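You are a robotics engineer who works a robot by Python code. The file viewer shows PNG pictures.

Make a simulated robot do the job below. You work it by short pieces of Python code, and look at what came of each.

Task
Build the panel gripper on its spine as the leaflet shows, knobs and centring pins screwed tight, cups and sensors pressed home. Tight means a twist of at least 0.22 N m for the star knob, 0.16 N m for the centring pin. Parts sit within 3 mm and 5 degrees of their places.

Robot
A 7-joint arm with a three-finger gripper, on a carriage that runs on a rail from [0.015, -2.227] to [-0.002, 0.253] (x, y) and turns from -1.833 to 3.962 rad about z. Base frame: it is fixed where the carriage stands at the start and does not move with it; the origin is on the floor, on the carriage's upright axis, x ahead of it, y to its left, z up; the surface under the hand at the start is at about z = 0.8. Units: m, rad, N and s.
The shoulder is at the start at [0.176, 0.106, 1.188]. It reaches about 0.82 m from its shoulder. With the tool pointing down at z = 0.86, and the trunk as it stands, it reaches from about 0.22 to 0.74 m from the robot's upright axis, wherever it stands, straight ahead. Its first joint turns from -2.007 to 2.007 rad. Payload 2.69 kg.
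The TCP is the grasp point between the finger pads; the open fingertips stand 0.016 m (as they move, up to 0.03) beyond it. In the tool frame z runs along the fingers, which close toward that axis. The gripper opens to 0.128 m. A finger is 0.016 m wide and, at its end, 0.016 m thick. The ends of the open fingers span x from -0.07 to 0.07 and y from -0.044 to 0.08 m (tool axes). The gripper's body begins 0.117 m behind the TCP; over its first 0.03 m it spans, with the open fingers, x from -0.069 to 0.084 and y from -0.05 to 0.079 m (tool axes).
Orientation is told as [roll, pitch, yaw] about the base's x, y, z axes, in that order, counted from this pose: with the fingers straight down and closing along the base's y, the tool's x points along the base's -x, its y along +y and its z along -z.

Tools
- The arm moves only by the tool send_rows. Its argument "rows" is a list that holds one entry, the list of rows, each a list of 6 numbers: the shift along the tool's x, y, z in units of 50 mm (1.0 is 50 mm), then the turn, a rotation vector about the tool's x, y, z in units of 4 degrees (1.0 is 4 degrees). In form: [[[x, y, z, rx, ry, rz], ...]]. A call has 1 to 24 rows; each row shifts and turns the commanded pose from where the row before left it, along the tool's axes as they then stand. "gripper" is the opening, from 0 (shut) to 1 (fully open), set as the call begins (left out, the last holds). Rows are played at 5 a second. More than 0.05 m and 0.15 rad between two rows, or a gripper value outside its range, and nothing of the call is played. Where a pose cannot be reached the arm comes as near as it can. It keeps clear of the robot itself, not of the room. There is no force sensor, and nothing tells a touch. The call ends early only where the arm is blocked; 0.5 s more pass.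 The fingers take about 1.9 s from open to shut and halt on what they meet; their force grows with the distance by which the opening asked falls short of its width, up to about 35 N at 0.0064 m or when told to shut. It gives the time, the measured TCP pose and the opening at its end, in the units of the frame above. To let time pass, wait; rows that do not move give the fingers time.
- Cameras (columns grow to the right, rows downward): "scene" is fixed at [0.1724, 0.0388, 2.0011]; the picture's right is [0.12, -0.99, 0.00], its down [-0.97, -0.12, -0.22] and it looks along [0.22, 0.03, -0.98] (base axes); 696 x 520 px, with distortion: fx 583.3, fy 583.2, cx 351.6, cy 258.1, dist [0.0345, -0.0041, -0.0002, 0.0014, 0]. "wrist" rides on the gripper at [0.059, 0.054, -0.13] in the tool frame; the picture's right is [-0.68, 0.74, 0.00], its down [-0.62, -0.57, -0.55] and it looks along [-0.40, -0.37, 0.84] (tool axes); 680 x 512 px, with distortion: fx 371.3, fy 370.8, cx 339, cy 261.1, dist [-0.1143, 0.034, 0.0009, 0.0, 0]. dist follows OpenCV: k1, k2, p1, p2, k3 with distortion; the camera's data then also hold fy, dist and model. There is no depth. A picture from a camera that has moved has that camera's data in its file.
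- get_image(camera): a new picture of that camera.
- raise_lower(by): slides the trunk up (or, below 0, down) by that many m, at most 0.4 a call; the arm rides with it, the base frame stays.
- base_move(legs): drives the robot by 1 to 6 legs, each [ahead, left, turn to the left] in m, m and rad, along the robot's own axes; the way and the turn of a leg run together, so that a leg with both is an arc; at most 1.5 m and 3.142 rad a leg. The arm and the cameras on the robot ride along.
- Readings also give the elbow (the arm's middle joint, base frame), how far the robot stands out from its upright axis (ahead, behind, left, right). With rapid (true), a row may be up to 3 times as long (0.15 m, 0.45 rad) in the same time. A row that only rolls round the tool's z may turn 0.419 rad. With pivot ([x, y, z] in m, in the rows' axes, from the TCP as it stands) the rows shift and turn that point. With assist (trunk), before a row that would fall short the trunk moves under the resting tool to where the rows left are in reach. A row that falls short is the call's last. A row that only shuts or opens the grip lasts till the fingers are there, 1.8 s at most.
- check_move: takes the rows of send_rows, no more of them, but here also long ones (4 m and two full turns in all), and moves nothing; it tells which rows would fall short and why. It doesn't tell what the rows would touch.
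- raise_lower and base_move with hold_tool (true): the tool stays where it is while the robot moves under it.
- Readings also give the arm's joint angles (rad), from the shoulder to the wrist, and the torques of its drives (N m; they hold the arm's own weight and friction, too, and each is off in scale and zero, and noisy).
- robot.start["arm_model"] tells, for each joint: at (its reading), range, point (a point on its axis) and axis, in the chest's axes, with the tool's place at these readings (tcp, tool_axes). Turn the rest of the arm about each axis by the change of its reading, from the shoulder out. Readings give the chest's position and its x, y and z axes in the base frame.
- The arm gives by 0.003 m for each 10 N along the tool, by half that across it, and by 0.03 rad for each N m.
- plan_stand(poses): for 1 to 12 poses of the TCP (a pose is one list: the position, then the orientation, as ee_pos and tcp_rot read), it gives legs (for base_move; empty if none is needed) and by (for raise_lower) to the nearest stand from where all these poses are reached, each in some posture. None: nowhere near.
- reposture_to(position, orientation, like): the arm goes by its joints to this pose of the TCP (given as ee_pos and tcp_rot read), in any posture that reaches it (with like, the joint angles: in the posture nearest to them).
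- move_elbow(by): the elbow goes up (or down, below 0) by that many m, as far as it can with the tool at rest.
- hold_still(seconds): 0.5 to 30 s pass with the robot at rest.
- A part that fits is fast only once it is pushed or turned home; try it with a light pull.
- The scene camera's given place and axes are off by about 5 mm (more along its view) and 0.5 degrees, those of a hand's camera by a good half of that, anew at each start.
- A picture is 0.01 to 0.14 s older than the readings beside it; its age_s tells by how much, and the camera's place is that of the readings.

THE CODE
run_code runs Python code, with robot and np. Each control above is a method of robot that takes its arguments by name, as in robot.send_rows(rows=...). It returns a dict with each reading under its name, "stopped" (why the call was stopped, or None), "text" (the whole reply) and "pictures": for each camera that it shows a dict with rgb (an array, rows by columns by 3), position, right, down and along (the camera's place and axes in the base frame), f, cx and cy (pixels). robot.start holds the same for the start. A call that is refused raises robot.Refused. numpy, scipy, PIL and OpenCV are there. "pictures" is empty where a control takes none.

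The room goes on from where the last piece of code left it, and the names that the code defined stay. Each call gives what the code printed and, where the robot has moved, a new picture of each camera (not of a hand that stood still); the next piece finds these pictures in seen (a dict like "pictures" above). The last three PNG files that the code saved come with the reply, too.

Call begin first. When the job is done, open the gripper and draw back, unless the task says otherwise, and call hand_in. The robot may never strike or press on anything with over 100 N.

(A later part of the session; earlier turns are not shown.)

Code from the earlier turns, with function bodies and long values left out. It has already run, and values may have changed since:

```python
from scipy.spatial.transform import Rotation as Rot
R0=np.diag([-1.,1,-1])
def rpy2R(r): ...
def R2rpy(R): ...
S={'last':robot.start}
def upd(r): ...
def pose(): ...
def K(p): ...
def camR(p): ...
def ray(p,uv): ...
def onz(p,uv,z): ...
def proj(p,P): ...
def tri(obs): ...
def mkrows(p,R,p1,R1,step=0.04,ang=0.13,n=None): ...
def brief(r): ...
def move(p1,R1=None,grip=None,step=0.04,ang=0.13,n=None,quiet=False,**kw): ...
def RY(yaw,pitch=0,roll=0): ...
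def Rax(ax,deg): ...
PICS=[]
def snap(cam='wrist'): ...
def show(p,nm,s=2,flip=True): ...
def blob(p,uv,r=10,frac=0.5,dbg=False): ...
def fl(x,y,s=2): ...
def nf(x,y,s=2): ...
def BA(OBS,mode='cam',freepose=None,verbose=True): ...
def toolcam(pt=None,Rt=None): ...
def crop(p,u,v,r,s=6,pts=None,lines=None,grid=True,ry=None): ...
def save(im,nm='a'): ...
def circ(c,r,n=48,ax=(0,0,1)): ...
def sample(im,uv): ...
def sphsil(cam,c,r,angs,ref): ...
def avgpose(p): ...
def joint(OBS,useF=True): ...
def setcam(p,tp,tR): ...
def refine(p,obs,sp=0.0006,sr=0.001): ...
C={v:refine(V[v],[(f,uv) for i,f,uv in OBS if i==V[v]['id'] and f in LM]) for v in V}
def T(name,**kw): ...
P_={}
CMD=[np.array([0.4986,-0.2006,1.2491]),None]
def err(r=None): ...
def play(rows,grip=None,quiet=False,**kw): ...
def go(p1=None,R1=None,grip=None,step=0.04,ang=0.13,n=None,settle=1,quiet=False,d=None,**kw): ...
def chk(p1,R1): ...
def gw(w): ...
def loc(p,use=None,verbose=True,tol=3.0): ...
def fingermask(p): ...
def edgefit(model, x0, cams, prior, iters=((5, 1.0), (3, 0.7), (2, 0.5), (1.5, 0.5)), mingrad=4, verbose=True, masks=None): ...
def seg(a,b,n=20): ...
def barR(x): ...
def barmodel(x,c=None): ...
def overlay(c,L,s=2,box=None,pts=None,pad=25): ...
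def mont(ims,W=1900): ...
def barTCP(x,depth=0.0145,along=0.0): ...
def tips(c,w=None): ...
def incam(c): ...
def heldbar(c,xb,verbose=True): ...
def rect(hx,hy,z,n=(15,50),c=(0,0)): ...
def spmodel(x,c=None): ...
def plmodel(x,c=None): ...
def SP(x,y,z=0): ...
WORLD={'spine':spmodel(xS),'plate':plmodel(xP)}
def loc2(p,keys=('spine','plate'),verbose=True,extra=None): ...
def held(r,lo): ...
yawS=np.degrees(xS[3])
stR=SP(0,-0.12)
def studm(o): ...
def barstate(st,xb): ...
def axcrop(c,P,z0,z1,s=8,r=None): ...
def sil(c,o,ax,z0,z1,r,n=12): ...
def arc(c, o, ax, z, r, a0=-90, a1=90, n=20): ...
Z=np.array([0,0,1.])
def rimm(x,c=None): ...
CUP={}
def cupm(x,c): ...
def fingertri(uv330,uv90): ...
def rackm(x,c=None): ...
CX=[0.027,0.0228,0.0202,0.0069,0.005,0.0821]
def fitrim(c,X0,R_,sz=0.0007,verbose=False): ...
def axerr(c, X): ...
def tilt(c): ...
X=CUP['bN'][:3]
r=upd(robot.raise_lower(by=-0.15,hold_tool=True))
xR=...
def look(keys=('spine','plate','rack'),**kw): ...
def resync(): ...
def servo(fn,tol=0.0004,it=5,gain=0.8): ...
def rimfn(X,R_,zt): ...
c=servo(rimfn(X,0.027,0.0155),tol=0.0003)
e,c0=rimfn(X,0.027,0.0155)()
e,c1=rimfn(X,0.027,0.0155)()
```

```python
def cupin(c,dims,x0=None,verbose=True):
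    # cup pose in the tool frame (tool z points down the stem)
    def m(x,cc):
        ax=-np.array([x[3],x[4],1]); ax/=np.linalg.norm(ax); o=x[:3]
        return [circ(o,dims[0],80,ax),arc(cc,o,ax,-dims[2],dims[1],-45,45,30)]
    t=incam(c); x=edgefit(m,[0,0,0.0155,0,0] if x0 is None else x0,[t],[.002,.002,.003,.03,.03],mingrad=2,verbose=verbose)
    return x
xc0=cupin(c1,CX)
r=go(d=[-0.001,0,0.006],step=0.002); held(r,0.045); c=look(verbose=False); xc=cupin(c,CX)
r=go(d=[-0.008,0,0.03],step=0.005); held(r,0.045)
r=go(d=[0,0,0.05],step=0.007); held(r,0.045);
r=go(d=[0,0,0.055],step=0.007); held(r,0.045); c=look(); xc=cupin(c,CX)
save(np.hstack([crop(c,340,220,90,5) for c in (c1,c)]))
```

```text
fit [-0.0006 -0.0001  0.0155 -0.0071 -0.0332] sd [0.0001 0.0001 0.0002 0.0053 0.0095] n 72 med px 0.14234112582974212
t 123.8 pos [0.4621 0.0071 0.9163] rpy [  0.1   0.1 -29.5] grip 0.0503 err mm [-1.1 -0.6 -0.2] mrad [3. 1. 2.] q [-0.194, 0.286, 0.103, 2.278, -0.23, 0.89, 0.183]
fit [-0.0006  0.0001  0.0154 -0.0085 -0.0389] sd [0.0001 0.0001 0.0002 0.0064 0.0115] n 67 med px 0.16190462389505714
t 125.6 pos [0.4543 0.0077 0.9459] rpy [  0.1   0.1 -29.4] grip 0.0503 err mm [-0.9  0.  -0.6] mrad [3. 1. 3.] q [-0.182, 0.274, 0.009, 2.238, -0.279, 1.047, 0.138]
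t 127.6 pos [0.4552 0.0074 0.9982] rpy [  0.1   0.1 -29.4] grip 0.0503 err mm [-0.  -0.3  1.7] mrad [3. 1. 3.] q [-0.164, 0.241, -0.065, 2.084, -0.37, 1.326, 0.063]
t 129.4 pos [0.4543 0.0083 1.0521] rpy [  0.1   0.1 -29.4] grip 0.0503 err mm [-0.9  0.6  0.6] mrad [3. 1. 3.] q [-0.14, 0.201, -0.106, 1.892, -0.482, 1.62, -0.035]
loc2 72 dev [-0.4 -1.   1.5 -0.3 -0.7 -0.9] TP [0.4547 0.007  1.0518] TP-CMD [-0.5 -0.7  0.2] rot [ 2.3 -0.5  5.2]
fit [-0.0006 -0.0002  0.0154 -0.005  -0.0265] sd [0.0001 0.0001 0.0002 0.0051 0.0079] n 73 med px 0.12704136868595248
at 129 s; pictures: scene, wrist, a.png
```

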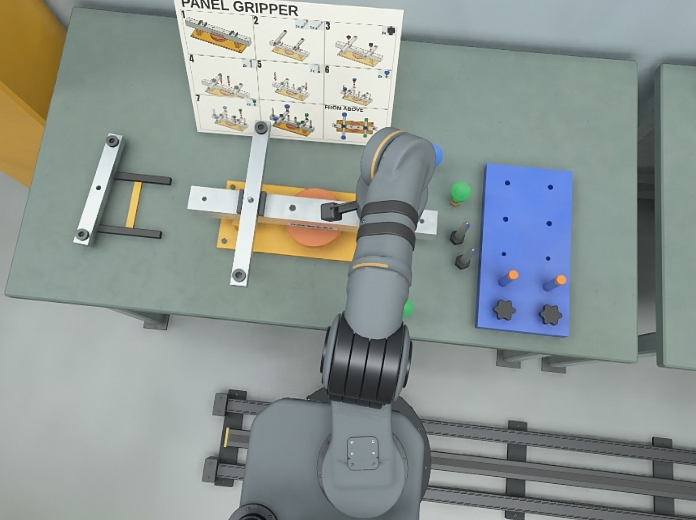

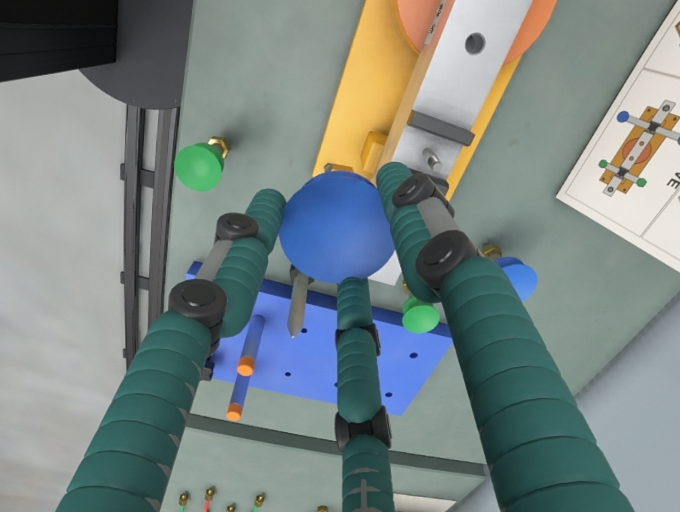

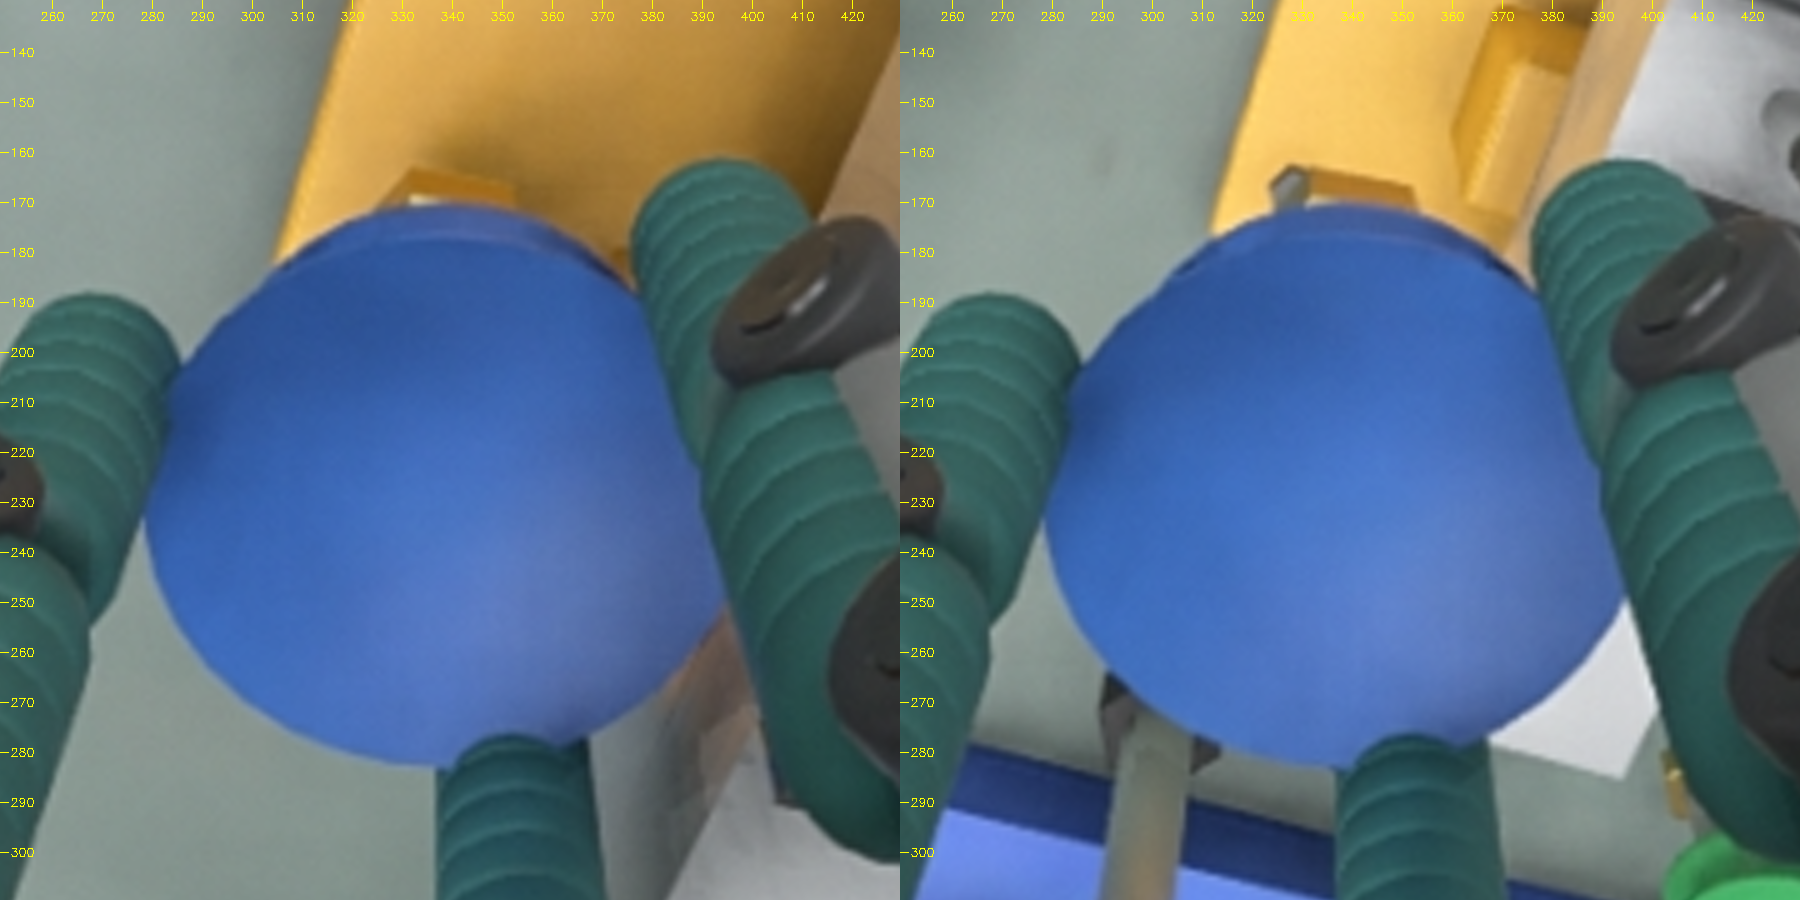

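```python
Xc=fitrim(c1,X,0.027); tipT=c1['TR'].T@(Xc-0.082*Z-c1['TP']); axT=c1['TR'].T@Z; print(tipT,axT)
RR=Rot.from_euler('z',xR[3]).as_matrix()
def RK(x,y): return xR[:3]+RR@np.array([x,y,0])
H=RK(xR[8]+0.075,0.045); print(H)
r=go(d=[0,0,0.015],step=0.008,quiet=True)
r=go(np.r_[H[:2],CMD[0][2]],step=0.015); held(r,0.045)
r=go(H+[0,0,0.012]-CMD[1]@tipT,step=0.01); held(r,0.045)
def tipfn(H,tipT,dz):
    def fn():
        c=look(verbose=False); return H+[0,0,dz]-(c['TP']+c['TR']@tipT),c
    return fn
c=servo(tipfn(H,tipT,0.004))
save(overlay(c,WORLD['rack'],2,box=[0,0,680,512]))
```

```text
[-0.0008 -0.0006  0.0974] [ 0.0011  0.0019 -1.    ]
[ 0.5669 -0.249   0.8313]
t 134.5 pos [ 0.5679 -0.2489  1.0666] rpy [  0.   -0.2 -29.3] grip 0.0503 err mm [1.  0.1 0.1] mrad [-1. -3.  4.] q [0.374, 0.115, 0.553, 0.895, -0.709, 2.084, -0.684]
t 137.5 pos [ 0.5657 -0.2496  0.9405] rpy [  0.   -0.2 -29.5] grip 0.0503 err mm [-0.7 -1.6 -0.2] mrad [-2. -3.  1.] q [0.253, 0.283, 0.562, 1.421, -0.386, 1.363, -0.408]
   servo [ 0.2   2.17 -8.05] tilt mrad [ 2.9 -1.3]
   servo [ 0.37 -0.08 -2.22] tilt mrad [ 1.4 -1.8]
   servo [ 0.16  0.55 -0.36] tilt mrad [ 2.9 -2.4]
   servo [-0.71 -0.47 -0.07] tilt mrad [ 1.7 -2.5]
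   servo [0.   0.58 0.1 ] tilt mrad [ 2.7 -1.8]
at 140 s; pictures: scene, wrist, a.png
```

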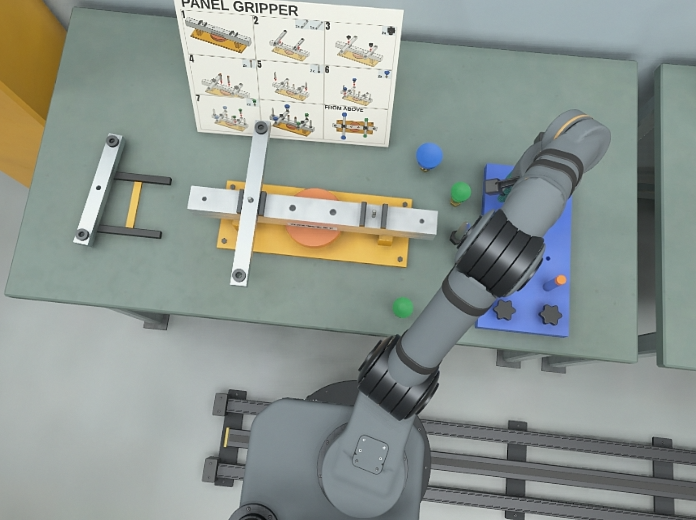

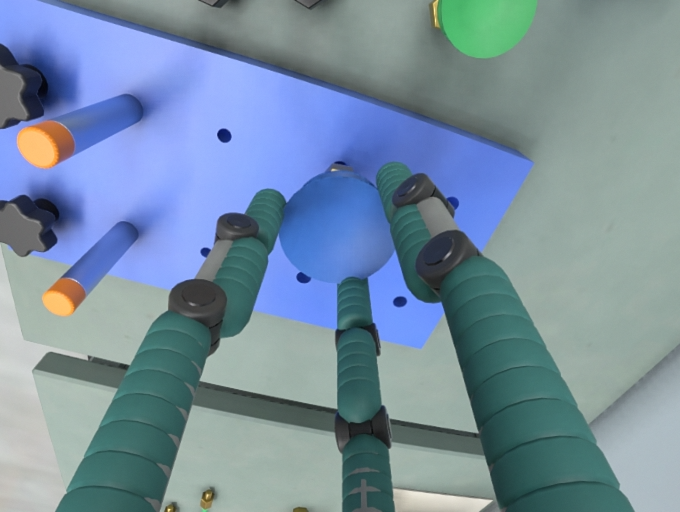

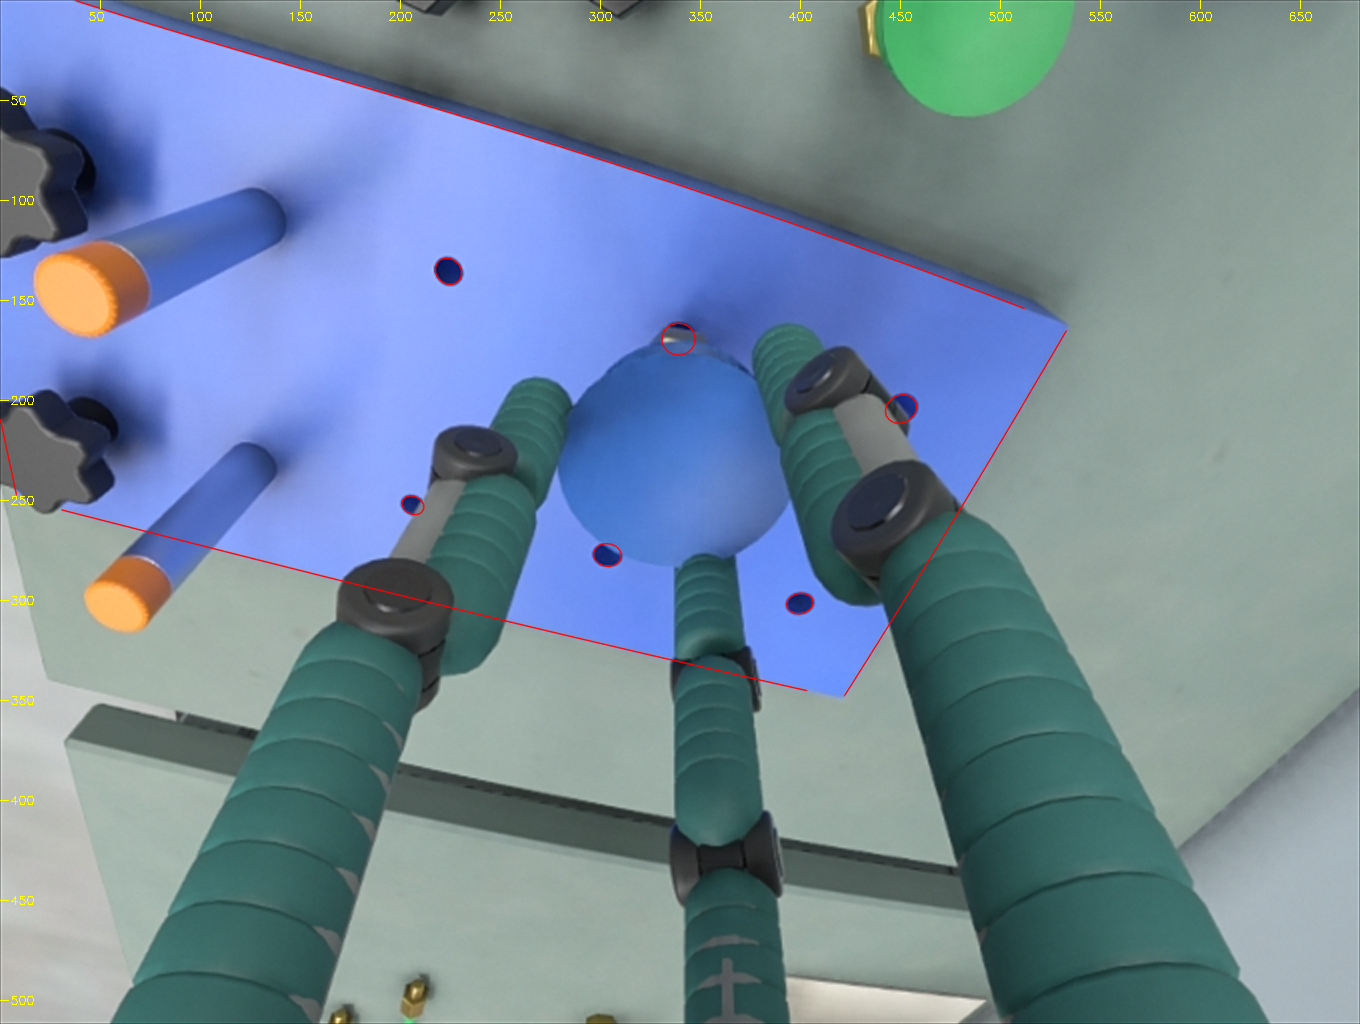

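```python
def tipstate(H,tipT,keys=('spine','plate','rack'),pr=True):
    c=look(keys=keys,verbose=False); e=(c['TP']+c['TR']@tipT-H)*1000; lag=(c['TP']-CMD[0])*1000
    if pr: print('   tip-hole',e.round(1),'TP-CMD',lag.round(1),'tq',S['last']['joint torques'][2:7],'w',S['last']['grip_width'])
    return e,lag,c
go(d=[0,0.0003,-0.002],quiet=True); e,lag,c=tipstate(H,tipT)
for i in range(4):
    go(d=[0,0,-0.0015],quiet=True); e,lag,c=tipstate(H,tipT)
    if lag[2]>2.2: break
```

```text
tip-hole [0.1 0.2 2. ] TP-CMD [-0.2 -1.6  0.5] tq [-13.98, -5.68, -0.06, -0.34, -0.01] w 0.0503
   tip-hole [ 0.2 -0.7  0.8] TP-CMD [-0.1 -2.7  0.8] tq [-13.99, -5.8, -0.03, -0.35, 0.0] w 0.0503
   tip-hole [ 0.2 -0.9 -0.3] TP-CMD [-0.  -2.8  1.2] tq [-13.87, -5.38, 0.02, -0.35, -0.02] w 0.0503
   tip-hole [-0.5 -0.4 -2.5] TP-CMD [-0.6 -2.5  0.6] tq [-13.58, -6.08, -0.13, -0.37, -0.03] w 0.0503
   tip-hole [-0.2 -0.5 -3.9] TP-CMD [-0.5 -2.4  0.7] tq [-13.72, -5.46, -0.06, -0.35, -0.02] w 0.0503
at 143 s; pictures: scene, wrist
```

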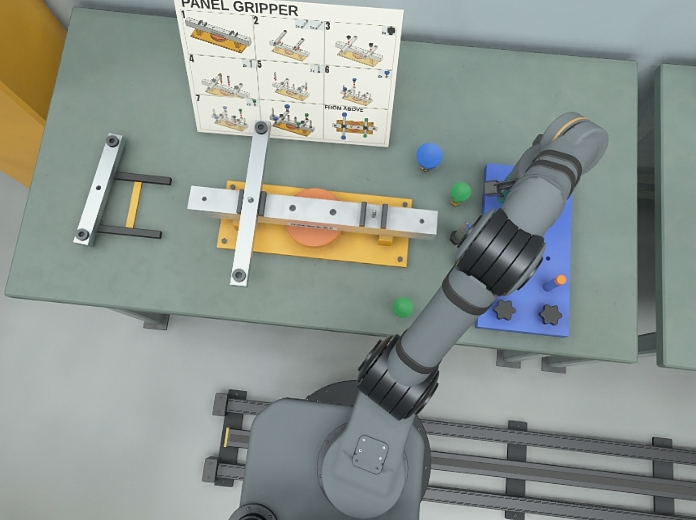

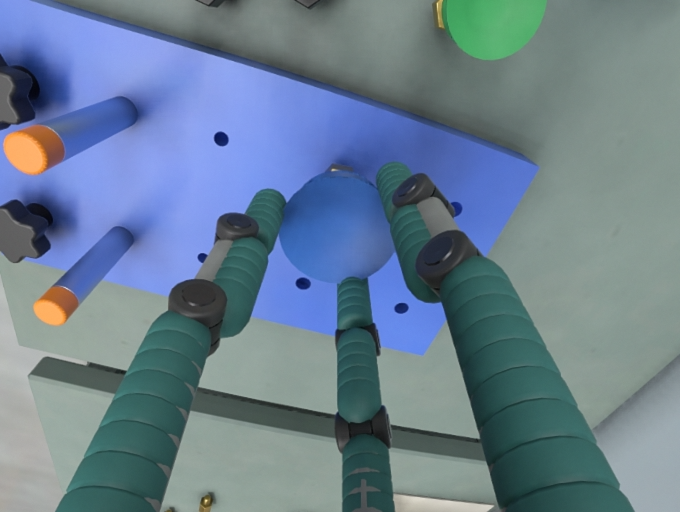

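```python
for i in range(8):
    go(d=[0,0,-0.002],quiet=True); e,lag,c=tipstate(H,tipT)
    if lag[2]>1.9: break
```

```text
tip-hole [-0.2 -0.2 -6. ] TP-CMD [-0.5 -2.1  0.6] tq [-13.97, -6.06, 0.02, -0.26, -0.07] w 0.0503
   tip-hole [-0.3  0.6 -7.9] TP-CMD [-0.6 -1.2  0.6] tq [-13.42, -5.95, -0.07, -0.21, -0.04] w 0.0503
   tip-hole [-0.2  0.  -9.4] TP-CMD [-0.4 -1.8  1.1] tq [-13.87, -5.61, 0.02, -0.32, -0.02] w 0.0503
   tip-hole [ -0.4  -0.2 -11.8] TP-CMD [-0.5 -2.1  0.8] tq [-14.09, -5.6, 0.02, -0.35, -0.08] w 0.0503
   tip-hole [ -0.5  -0.3 -13.9] TP-CMD [-0.8 -2.2  0.6] tq [-14.42, -5.42, -0.11, -0.32, 0.0] w 0.0503
   tip-hole [ -0.7  -0.2 -15.6] TP-CMD [-1.  -2.2  1. ] tq [-13.88, -5.39, -0.04, -0.28, 0.0] w 0.0503
   tip-hole [ -0.7  -0.2 -15.6] TP-CMD [-1.1 -2.1  2.9] tq [-12.71, -4.93, -0.11, -0.13, -0.07] w 0.0503
at 146 s; pictures: scene, wrist
```

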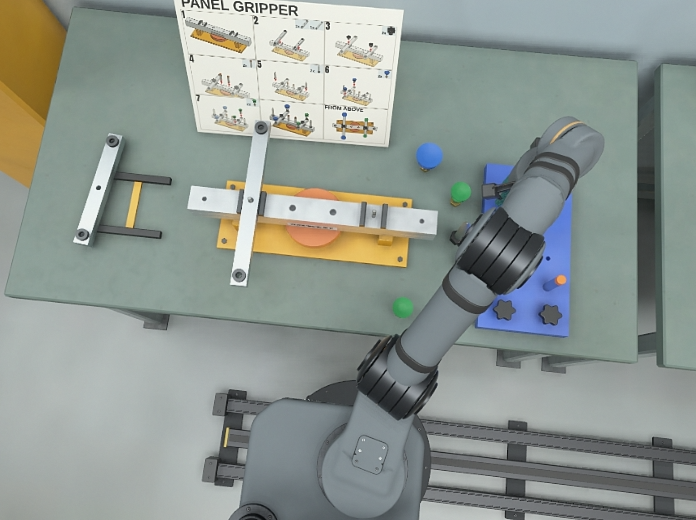

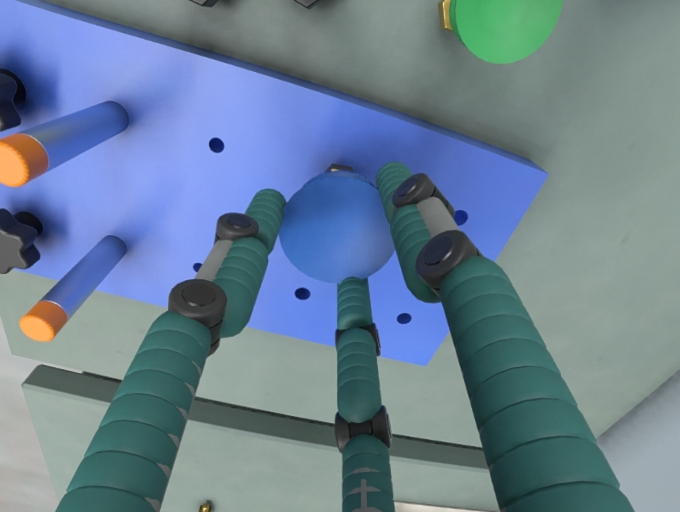

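```python
go(d=[0,0,0.0015],quiet=True); go(grip=gw(0.066),settle=2); go(d=[0,0,0.05],step=0.012); c=look(); CUP['bR']=fitrim(c,H+[0,0,0.066],0.027,verbose=True)
go([0.52,-0.2,1.05],grip=gw(0.1))
Sm=(P_['S_F']+P_['S_N'])/2; print(Sm); yawB=np.degrees(np.arctan2(*(P_['S_F']-P_['S_N'])[[1,0]])); print(yawB)
r=robot.plan_stand(poses=[list(Sm+[0,0,0.005])+[0,0,np.radians(yawB)],list(Sm+[0,0,0.15])+[0,0,np.radians(yawB)],[0.52,0.018,0.94,0,0,0]]); print(r['text'])
chk(Sm+[0,0,0.1],RY(yawB))
```

```text
t 148.0 pos [ 0.5652 -0.2482  0.9124] rpy [  0.1  -0.1 -29.4] grip 0.0664 err mm [-1.3 -2.2  0.8] mrad [ 1. -3.  3.] q [0.232, 0.307, 0.593, 1.492, -0.342, 1.236, -0.368]
t 149.4 pos [ 0.564  -0.2482  0.9622] rpy [  0.1  -0.2 -29.4] grip 0.0664 err mm [-2.5 -2.2  0.6] mrad [-0. -4.  3.] q [0.267, 0.262, 0.538, 1.374, -0.419, 1.454, -0.435]
loc2 90 dev [-0.2 -0.3 -0.5  0.7  0.2  0.2] TP [ 0.5655 -0.2486  0.9624] TP-CMD [-1.  -2.6  0.7] rot [-1.5 -4.6  2.3]
fit [ 0.5662 -0.2494  0.8973  0.027 ] sd [0.0001 0.0002 0.0003 0.    ] n 57 med px 0.11756334800298576
t 150.6 pos [ 0.5191 -0.2015  1.0502] rpy [  0.1  -0.2 -29.4] grip 0.0996 err mm [-0.9 -1.5  0.2] mrad [-0. -4.  3.] q [0.253, 0.236, 0.272, 1.426, -0.531, 1.73, -0.504]
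[0.5367 0.6044 0.8394]
-5.475507263097719
legs: [[-0.0017, 0.2503, 0.0], [0.0, 0.0, 0.524]]
by: 0.2
would fall short: row 17, 18, 19, 20, 21 (row 17: the arm is stretched; short by 0.003 m and 0.0 rad; no clear posture reaches the last pose from here; it does with the tool turned by [0.332, -0.401, 0.0] rad about the base axes; with assist the robot looks for a place from which the rows are in reach)
at 151 s; pictures: scene, wrist
```

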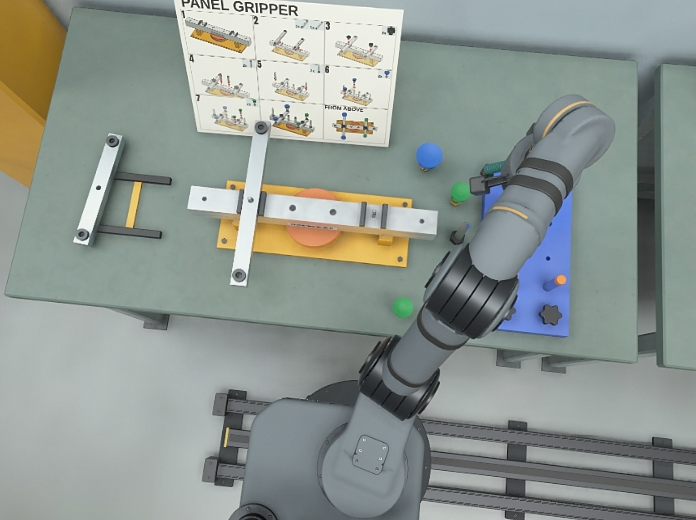

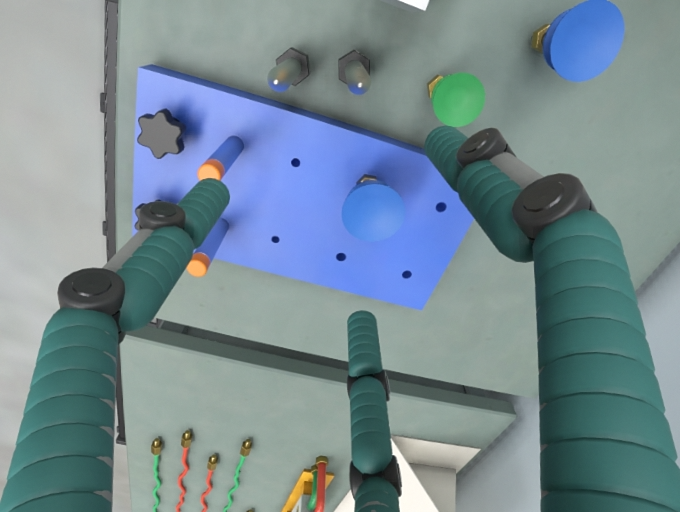

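```python
r=upd(robot.base_move(legs=[[0,0.22,0]])); print(r['text']); resync(); c=look()
chk(Sm+[0,0,0.005],RY(yawB)); chk(Sm+[0,0,0.2],RY(yawB))
```

```text
t: 152.7
ee_pos: [0.5176, 0.0144, 1.049]
tcp_rot: [0.002, -0.002, -0.513]
grip_width: 0.0996
joint angles: [0.253, 0.236, 0.272, 1.428, -0.531, 1.728, -0.504]
joint torques: [0.01, -0.85, -10.28, -5.76, -0.06, -0.24, -0.09]
elbow: [0.3055, 0.1269, 1.3242]
trunk travel left (down, up): [-0.675, 0.315]
robot x, y, heading: [-0.0013, 0.2147, 0.0]
stands out: [0.59, 0.219, 0.246, 2.655]
chest position: [-0.0013, 0.2169, 1.0579]
chest axes: [[1.0, 0.0, -0.0001], [0.0, 1.0, 0.0003], [0.0001, -0.0003, 1.0]]
loc2 92 dev [-1.5 -0.8  0.1  0.1  0.2 -0.7] TP [0.5175 0.0147 1.05  ] TP-CMD [ 0.1  0.2 -0.7] rot [-1.5 -0.8  0.1]
every row is in reach
every row is in reach
at 153 s; pictures: scene, wrist
```

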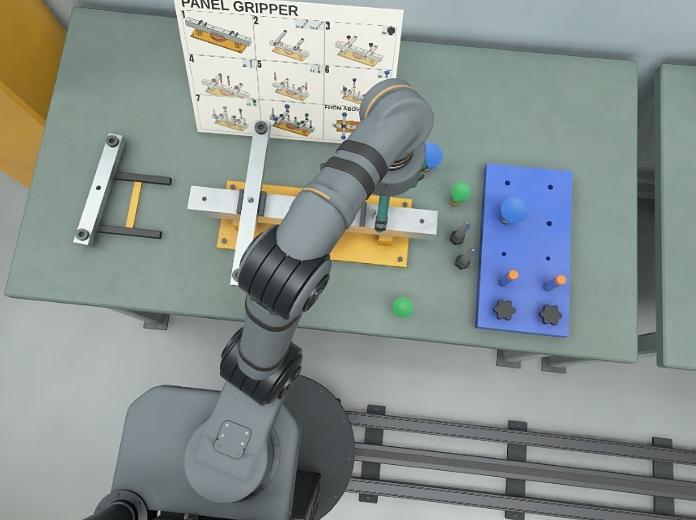

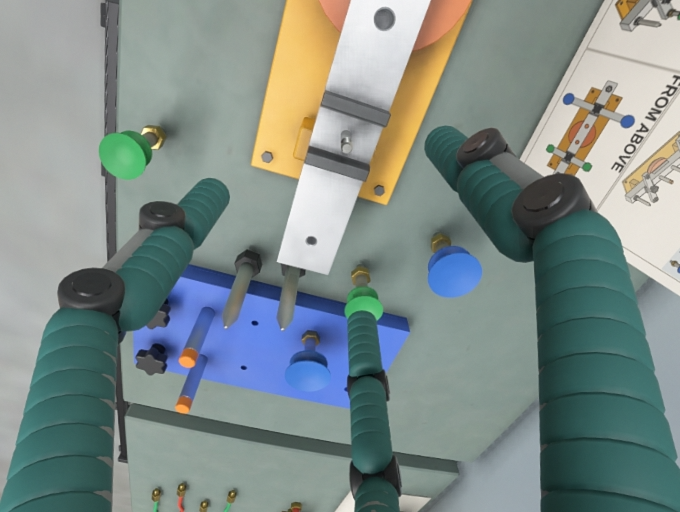

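```python
go([0.52,0.3,1.05],RY(-15),quiet=True,settle=0)
go([0.52,0.56,1.0],RY(yawB+20)); C['S1']=look()
go([0.535,0.597,0.95],RY(yawB),grip=gw(0.066)); C['S2']=look()
x0=np.r_[Sm-[0,0,0.008],np.radians(yawB),0,0,0.123,0.0303,0.0076,0.0125,0.105,0.0052]
xB=edgefit(barmodel,x0,[C[k] for k in ('S1','S2','A','K')],[.002]*3+[.02,.02,.03]+[.003]+[1e-5]*3+[.002,1e-5])
save(mont([overlay(C[k],barmodel(xB),2.5) for k in ('S1','S2','A')]))
```

```text
t 157.2 pos [0.5221 0.5589 0.9966] rpy [ 0.   0.1 14.6] grip 0.0996 err mm [ 2.1 -1.1 -3.4] mrad [-1.  2.  0.] q [-0.545, -0.124, 0.576, 1.157, -0.515, 1.695, -0.101]
loc2 93 dev [-0.1 -0.1  0.3 -1.4 -0.   0.1] TP [0.5216 0.5586 0.9966] TP-CMD [ 1.6 -1.4 -3.4] rot [-0.9  2.7  0.9]
t 158.6 pos [0.5361 0.5978 0.9467] rpy [-0.1 -0.1 -5.4] grip 0.0666 err mm [ 1.1  0.8 -3.3] mrad [-2. -2.  1.] q [-0.618, -0.073, 0.74, 1.061, -0.478, 1.6, 0.311]
loc2 94 dev [-3.2 -0.1 -0.  -0.7 -0.3 -1. ] TP [0.5358 0.5974 0.9464] TP-CMD [ 0.8  0.4 -3.6] rot [-5.5 -1.6  1.1]
fit [ 0.5365  0.6037  0.8347 -0.0934  0.0005  0.0049  0.1232  0.0303  0.0076  0.0125  0.105   0.0052] sd [0.0001 0.     0.0001 0.0004 0.0009 0.005  0.0001 0.     0.     0.     0.0001 0.    ] n 626 med px 0.1086584536878561
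at 159 s; pictures: scene, wrist, a.png
```

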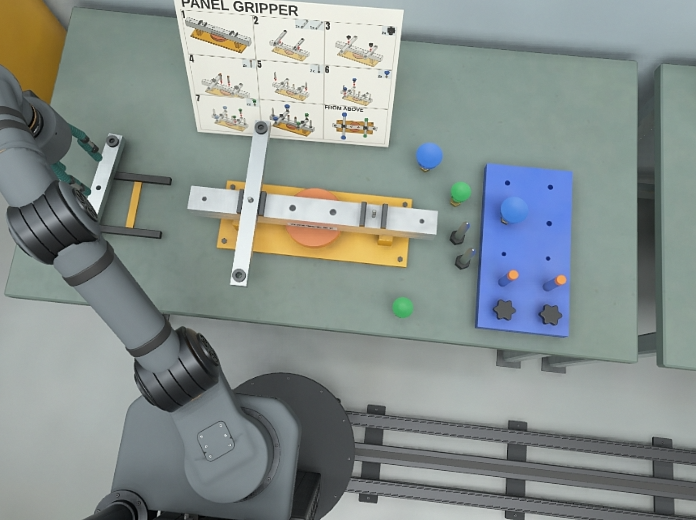

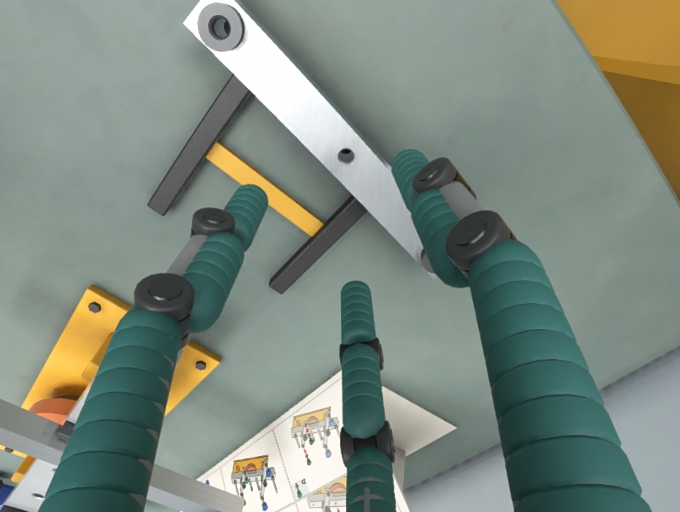

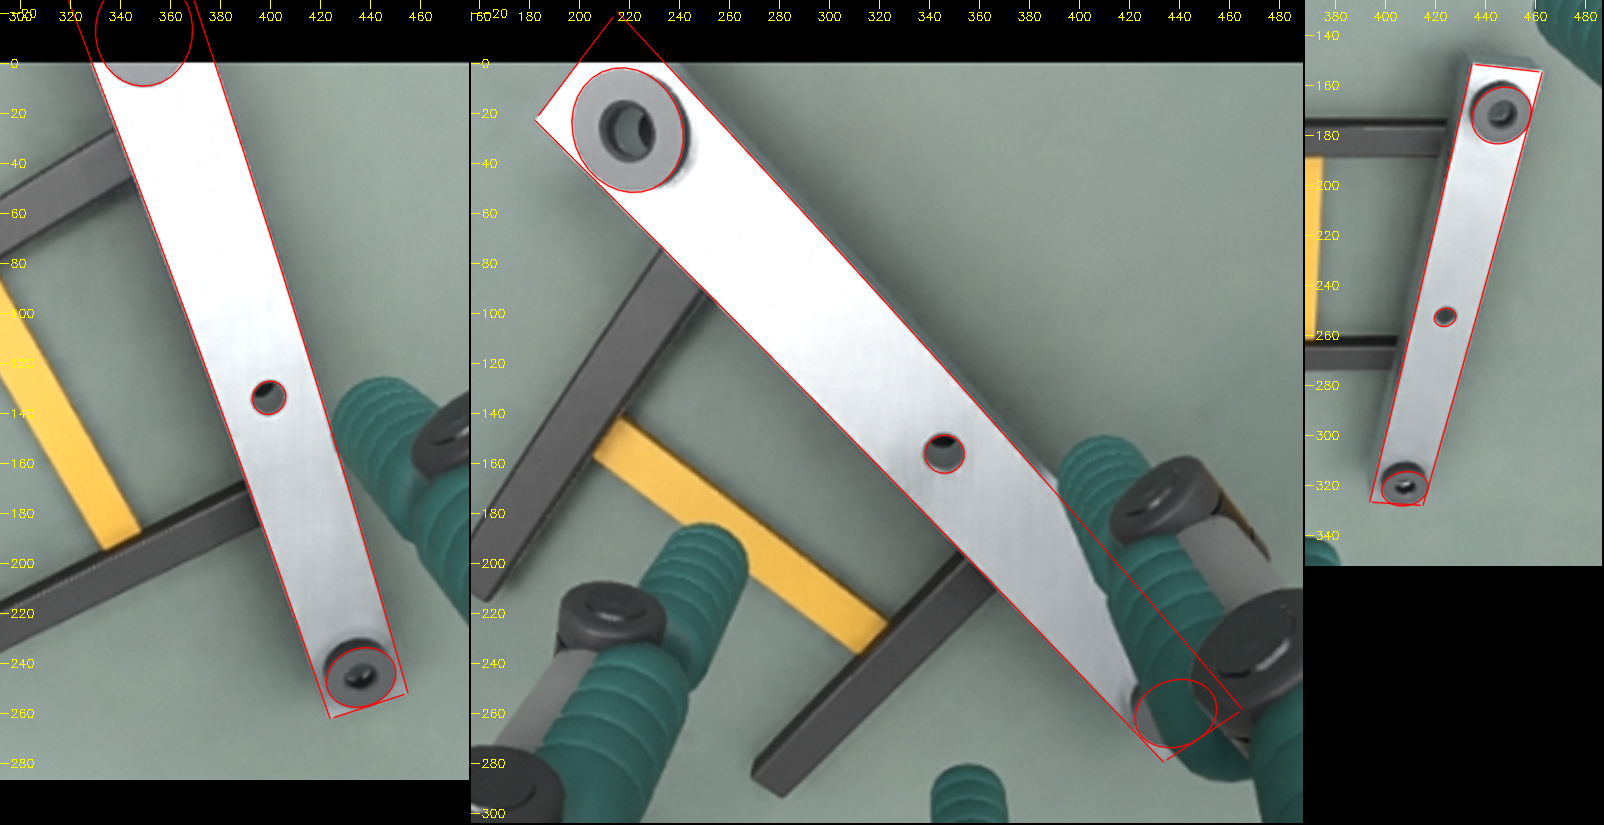

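```python
xB[4:6]=0; RB=barR(xB); Rg=RB@R0; pg=barTCP(xB,0.0155)
def posefn(P,keys=()):
    def fn():
        c=look(keys=keys,verbose=False); return P-c['TP'],c
    return fn
def barfn(xb,zt):
    def fn():
        c=look(keys=(),verbose=False)
        def m(x,cc=None):
            L=barmodel(np.r_[x,0,0,xb[6:]]); return L[:2]+[L[4]]
        x=edgefit(m,xb[:4],[c],[.002,.002,.0007,.01],verbose=False)
        return x[:3]-(c['TP']+c['TR']@[0,0.0076,zt]),c
    return fn
go(pg+[0,0,0.028],Rg,step=0.015); c=servo(barfn(xB,0.0145+0.025),tol=0.0008,it=3)
go(d=[0,0,-0.025],step=0.006); c=servo(barfn(xB,0.0145),tol=0.0008,it=3); print((tips(c)-xB[:3])@RB)
go(grip=gw(0.05)); go(grip=0,settle=2); c=look(keys=()); xh=heldbar(c,xB)
r=go(d=[0,0,0.008],step=0.003); held(r,0.04); c=look(keys=()); xh=heldbar(c,xB)
```

```text
t 159.9 pos [0.5365 0.5958 0.8734] rpy [-0.2  0.  -5.4] grip 0.0666 err mm [ 0.7 -0.3 -3.8] mrad [-3.  0. -2.] q [-0.613, -0.077, 0.803, 1.257, -0.358, 1.276, 0.431]
   servo [-0.12  1.03  0.61] tilt mrad [ 0.3 -2.5]
   servo [-0.03  0.1  -0.01] tilt mrad [ 0.5 -1.6]
t 161.8 pos [0.5364 0.5973 0.8495] rpy [-0.1  0.  -5.4] grip 0.0666 err mm [ 0.7  0.4 -3.2] mrad [-2.  0. -1.] q [-0.614, -0.077, 0.841, 1.288, -0.33, 1.19, 0.461]
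   servo [-0.29 -0.42 -0.35] tilt mrad [-0.3 -2.2]
[[ 0.0006  0.0343 -0.0146]
 [ 0.0363 -0.0276 -0.0145]
 [-0.0353 -0.0276 -0.0145]]
t 162.5 pos [0.5361 0.5988 0.8502] rpy [-0.1  0.  -5.4] grip 0.0502 err mm [ 0.4  1.9 -2.5] mrad [-2.  0. -1.] q [-0.614, -0.079, 0.84, 1.286, -0.33, 1.194, 0.461]
t 163.7 pos [0.536  0.5987 0.8502] rpy [-0.1  0.  -5.4] grip 0.0446 err mm [ 0.3  1.8 -2.5] mrad [-2.  0. -1.] q [-0.614, -0.079, 0.84, 1.286, -0.33, 1.194, 0.461]
fit [-0.0003  0.0071  0.0167  3.1453 -0.0134  3.1398  0.1232  0.0303  0.0076  0.0125  0.105   0.0052] sd [0.0003 0.0003 0.0008 0.0057 0.0143 0.0103 0.     0.     0.     0.     0.     0.    ] n 50 med px 0.1264726202651309
t 164.8 pos [0.5369 0.5964 0.8594] rpy [-0.2  0.  -5.4] grip 0.0446 err mm [ 1.2 -0.5 -1.3] mrad [-3.  0. -1.] q [-0.613, -0.079, 0.826, 1.278, -0.34, 1.225, 0.45]
fit [-0.0002  0.0072  0.0163  3.1426 -0.0075  3.1399  0.1232  0.0303  0.0076  0.0125  0.105   0.0052] sd [0.0003 0.0003 0.0008 0.0055 0.014  0.0103 0.     0.     0.     0.     0.     0.    ] n 50 med px 0.1099214239974061
at 165 s; pictures: scene, wrist
```

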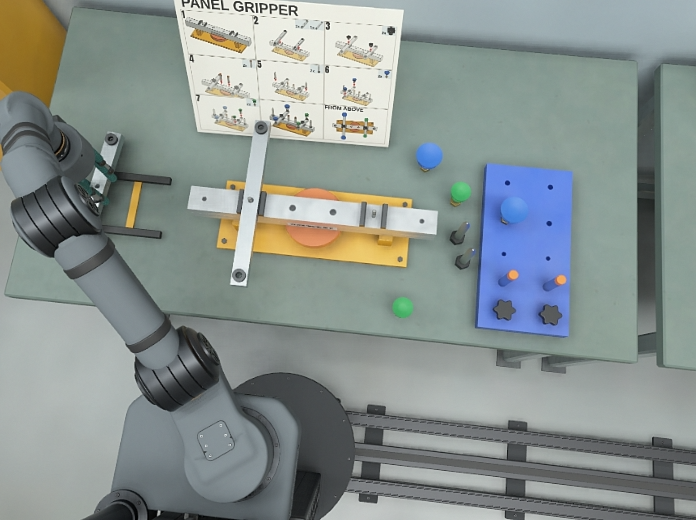

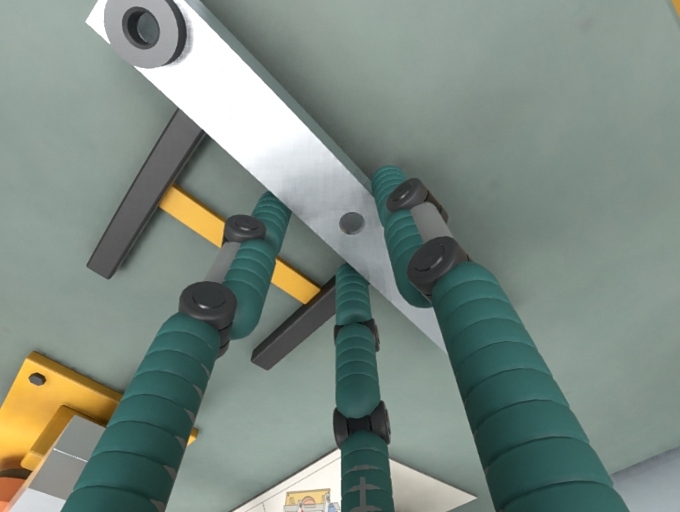

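```python
def heldbar(c,xb,verbose=True):
    x0=np.r_[0,0.0074,0.015,np.pi,0,np.pi,xb[6:]]
    def m(x,c=None):
        L=barmodel(x)
        if xb[6]<0.15: return [L[0][:30],L[1][:30],L[4],L[5],L[2]]
        return [L[0][12:38],L[1][12:38],L[4]]
    return edgefit(m,x0,[incam(c)],[.002,.002,.003,.02,.03,.01]+[1e-5]*6,verbose=verbose)
xh=heldbar(c,xB)
for dz in (0.03,0.05,0.06):
    r=go(d=[0,0,dz],step=0.005,quiet=True); held(r,0.04)
c=look(keys=()); xh=heldbar(c,xB); print(c['TP'])
save(overlay(incam(c),barmodel(xh),2,box=[0,0,680,512]))
```

```text
fit [-0.0003  0.0073  0.0162  3.1397 -0.0024  3.1417  0.1232  0.0303  0.0076  0.0125  0.105   0.0052] sd [0.0001 0.0001 0.0003 0.0019 0.0045 0.0052 0.     0.     0.     0.     0.     0.    ] n 84 med px 0.1291416567060351
fit [-0.0003  0.0074  0.0162  3.1399 -0.0025  3.1407  0.1232  0.0303  0.0076  0.0125  0.105   0.0052] sd [0.0001 0.0001 0.0003 0.0018 0.0042 0.0055 0.     0.     0.     0.     0.     0.    ] n 78 med px 0.16011224800735435
[0.537  0.5974 0.9985]
at 172 s; pictures: scene, wrist, a.png
```

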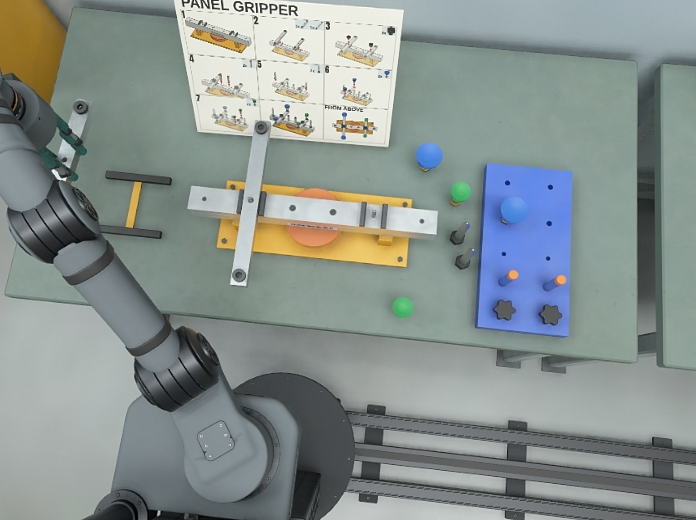

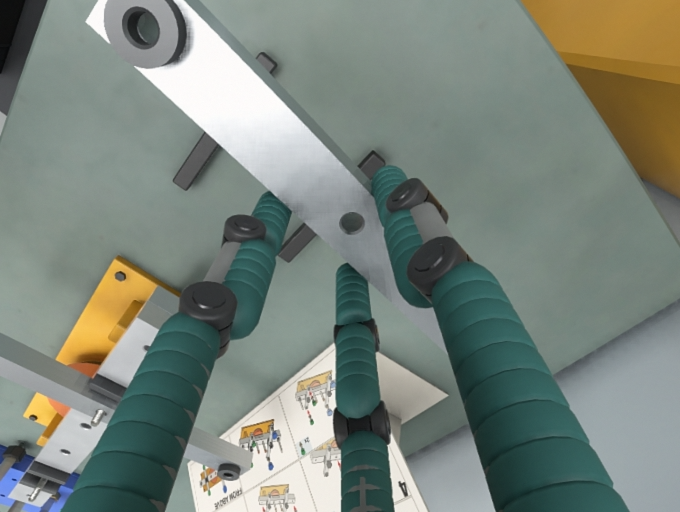

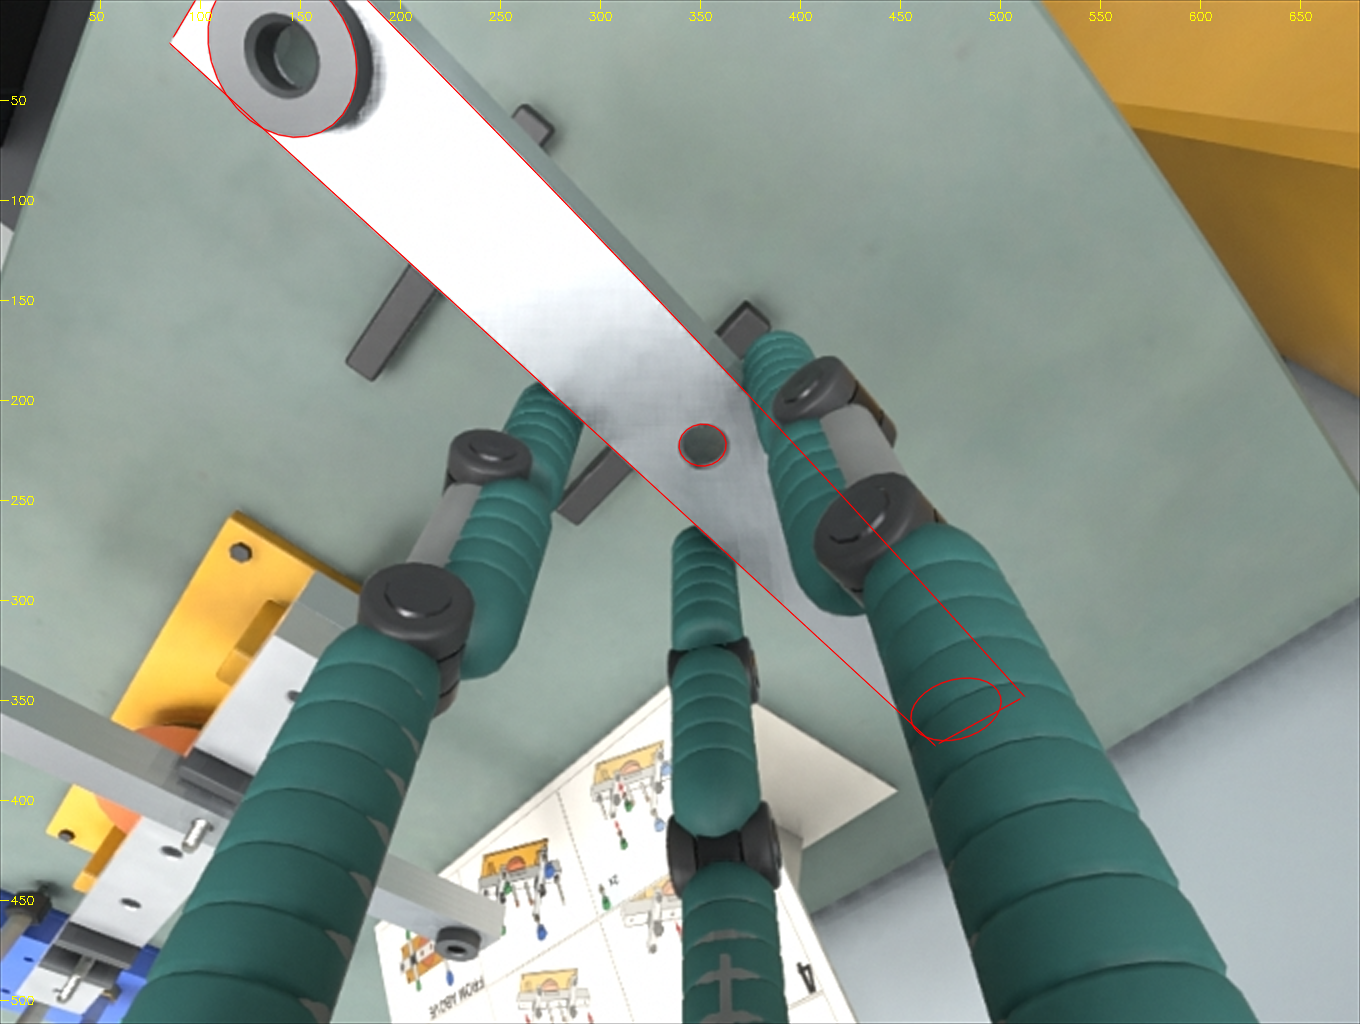

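```python
hb=xh[:3].copy(); Rp=RY(yawS)
r=go(np.r_[(stR-Rp@hb)[:2],1.003],Rp,step=0.015); held(r,0.04)
r=go(stR+[0,0,0.060]-Rp@hb,step=0.005)
def holefn(st,dz):
    def fn():
        c=look(verbose=False); return st+[0,0,dz]-(c['TP']+c['TR']@hb),c
    return fn
c=servo(holefn(stR,0.057)); xh=heldbar(c,xB); print(Rot.from_matrix(c['TR']@Rp.T).as_rotvec())
for dz in (0.005,0.005,0.004):
    go(d=[0,0,-dz],step=0.002,quiet=True); e,c,xh=barstate(stR,xB)
```

```text
t 180.6 pos [0.5205 0.0195 1.0037] rpy [-0.2 -0.2  0.6] grip 0.0446 err mm [0.9 1.2 0.7] mrad [-3. -3.  3.] q [0.291, 0.162, 0.283, 1.609, -0.428, 1.477, -0.892]
t 182.0 pos [0.5196 0.0185 0.9812] rpy [-0.1 -0.2  0.5] grip 0.0446 err mm [0.  0.2 2.2] mrad [-2. -3.  2.] q [0.283, 0.178, 0.298, 1.686, -0.384, 1.361, -0.855]
   servo [-0.38 -0.6  -4.23] tilt mrad [ 3.7 -2.3]
   servo [ 0.19  0.25 -1.37] tilt mrad [ 5.3 -2.7]
   servo [-0.36  0.48  0.1 ] tilt mrad [ 5.1 -1.6]
   servo [-0.34  0.45  0.06] tilt mrad [ 4.9 -1.4]
   servo [ 0.5  -1.09  0.32] tilt mrad [ 4.7 -2.6]
fit [-0.0003  0.0074  0.0161  3.1392 -0.0012  3.1425  0.1232  0.0303  0.0076  0.0125  0.105   0.0052] sd [0.0001 0.0001 0.0003 0.0018 0.004  0.0054 0.     0.     0.     0.     0.     0.    ] n 79 med px 0.12561913390872667
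[-0.0026 -0.0047  0.002 ]
   hole-stud [-0.3  1.6 52.7] in hand [-0.6  7.9 14.6] [3.137 0.006 3.149] TP-CMD [0.1 0.6 0.4] tq [-11.67, -6.49]
   hole-stud [ 0.3  1.5 47.8] in hand [-0.6  7.8 14.6] [3.138 0.006 3.152] TP-CMD [0.6 0.7 0.5] tq [-11.25, -6.08]
   hole-stud [ 0.6  1.2 44. ] in hand [-0.6  7.8 14.7] [3.138 0.004 3.157] TP-CMD [0.9 0.3 0.8] tq [-11.55, -5.7]
at 187 s; pictures: scene, wrist
```

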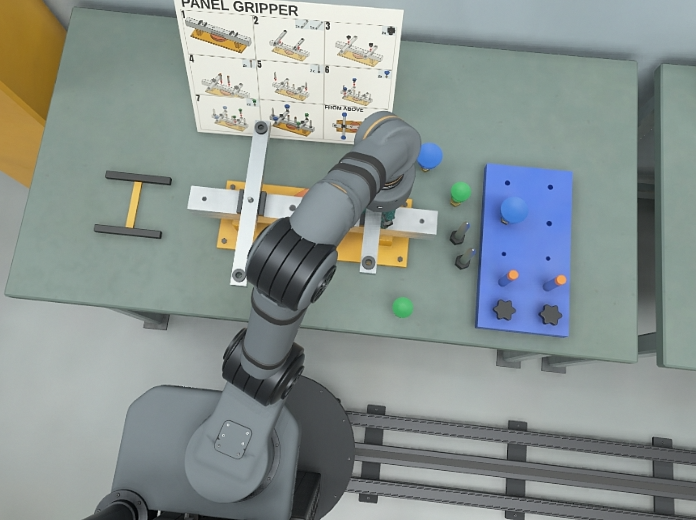

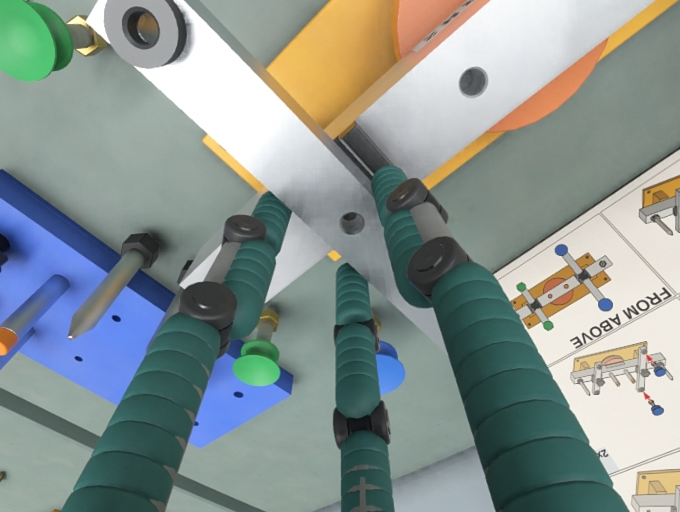

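```python
c=servo(holefn(stR,0.042),tol=0.0004,it=6,gain=0.6)
for dz in (0.002,0.002,0.002):
    go(d=[0,0,-dz],step=0.002,quiet=True); e,lag,c=tipstate(stR,hb)
    if lag[2]>2.8: break
```

```text
servo [-0.24 -0.64 -0.49] tilt mrad [ 4.4 -4.7]
   servo [-0.27 -0.63 -0.27] tilt mrad [ 4.  -2.5]
   servo [ 0.45 -0.8   0.12] tilt mrad [ 4.6 -2.7]
   servo [0.12 0.32 0.15] tilt mrad [ 4.2 -2. ]
   tip-hole [ 0.1 -0.7 39.9] TP-CMD [0.9 0.2 0.6] tq [-11.85, -6.0, 0.02, -0.39, 0.01] w 0.0446
   tip-hole [ 0.5  0.  37.6] TP-CMD [1.3 0.8 0.4] tq [-12.19, -6.27, 0.0, -0.62, 0.02] w 0.0446
   tip-hole [ 0.5 -0.3 35.8] TP-CMD [1.3 0.6 0.6] tq [-12.15, -6.75, 0.03, -0.38, -0.02] w 0.0446
at 190 s; pictures: scene, wrist
```

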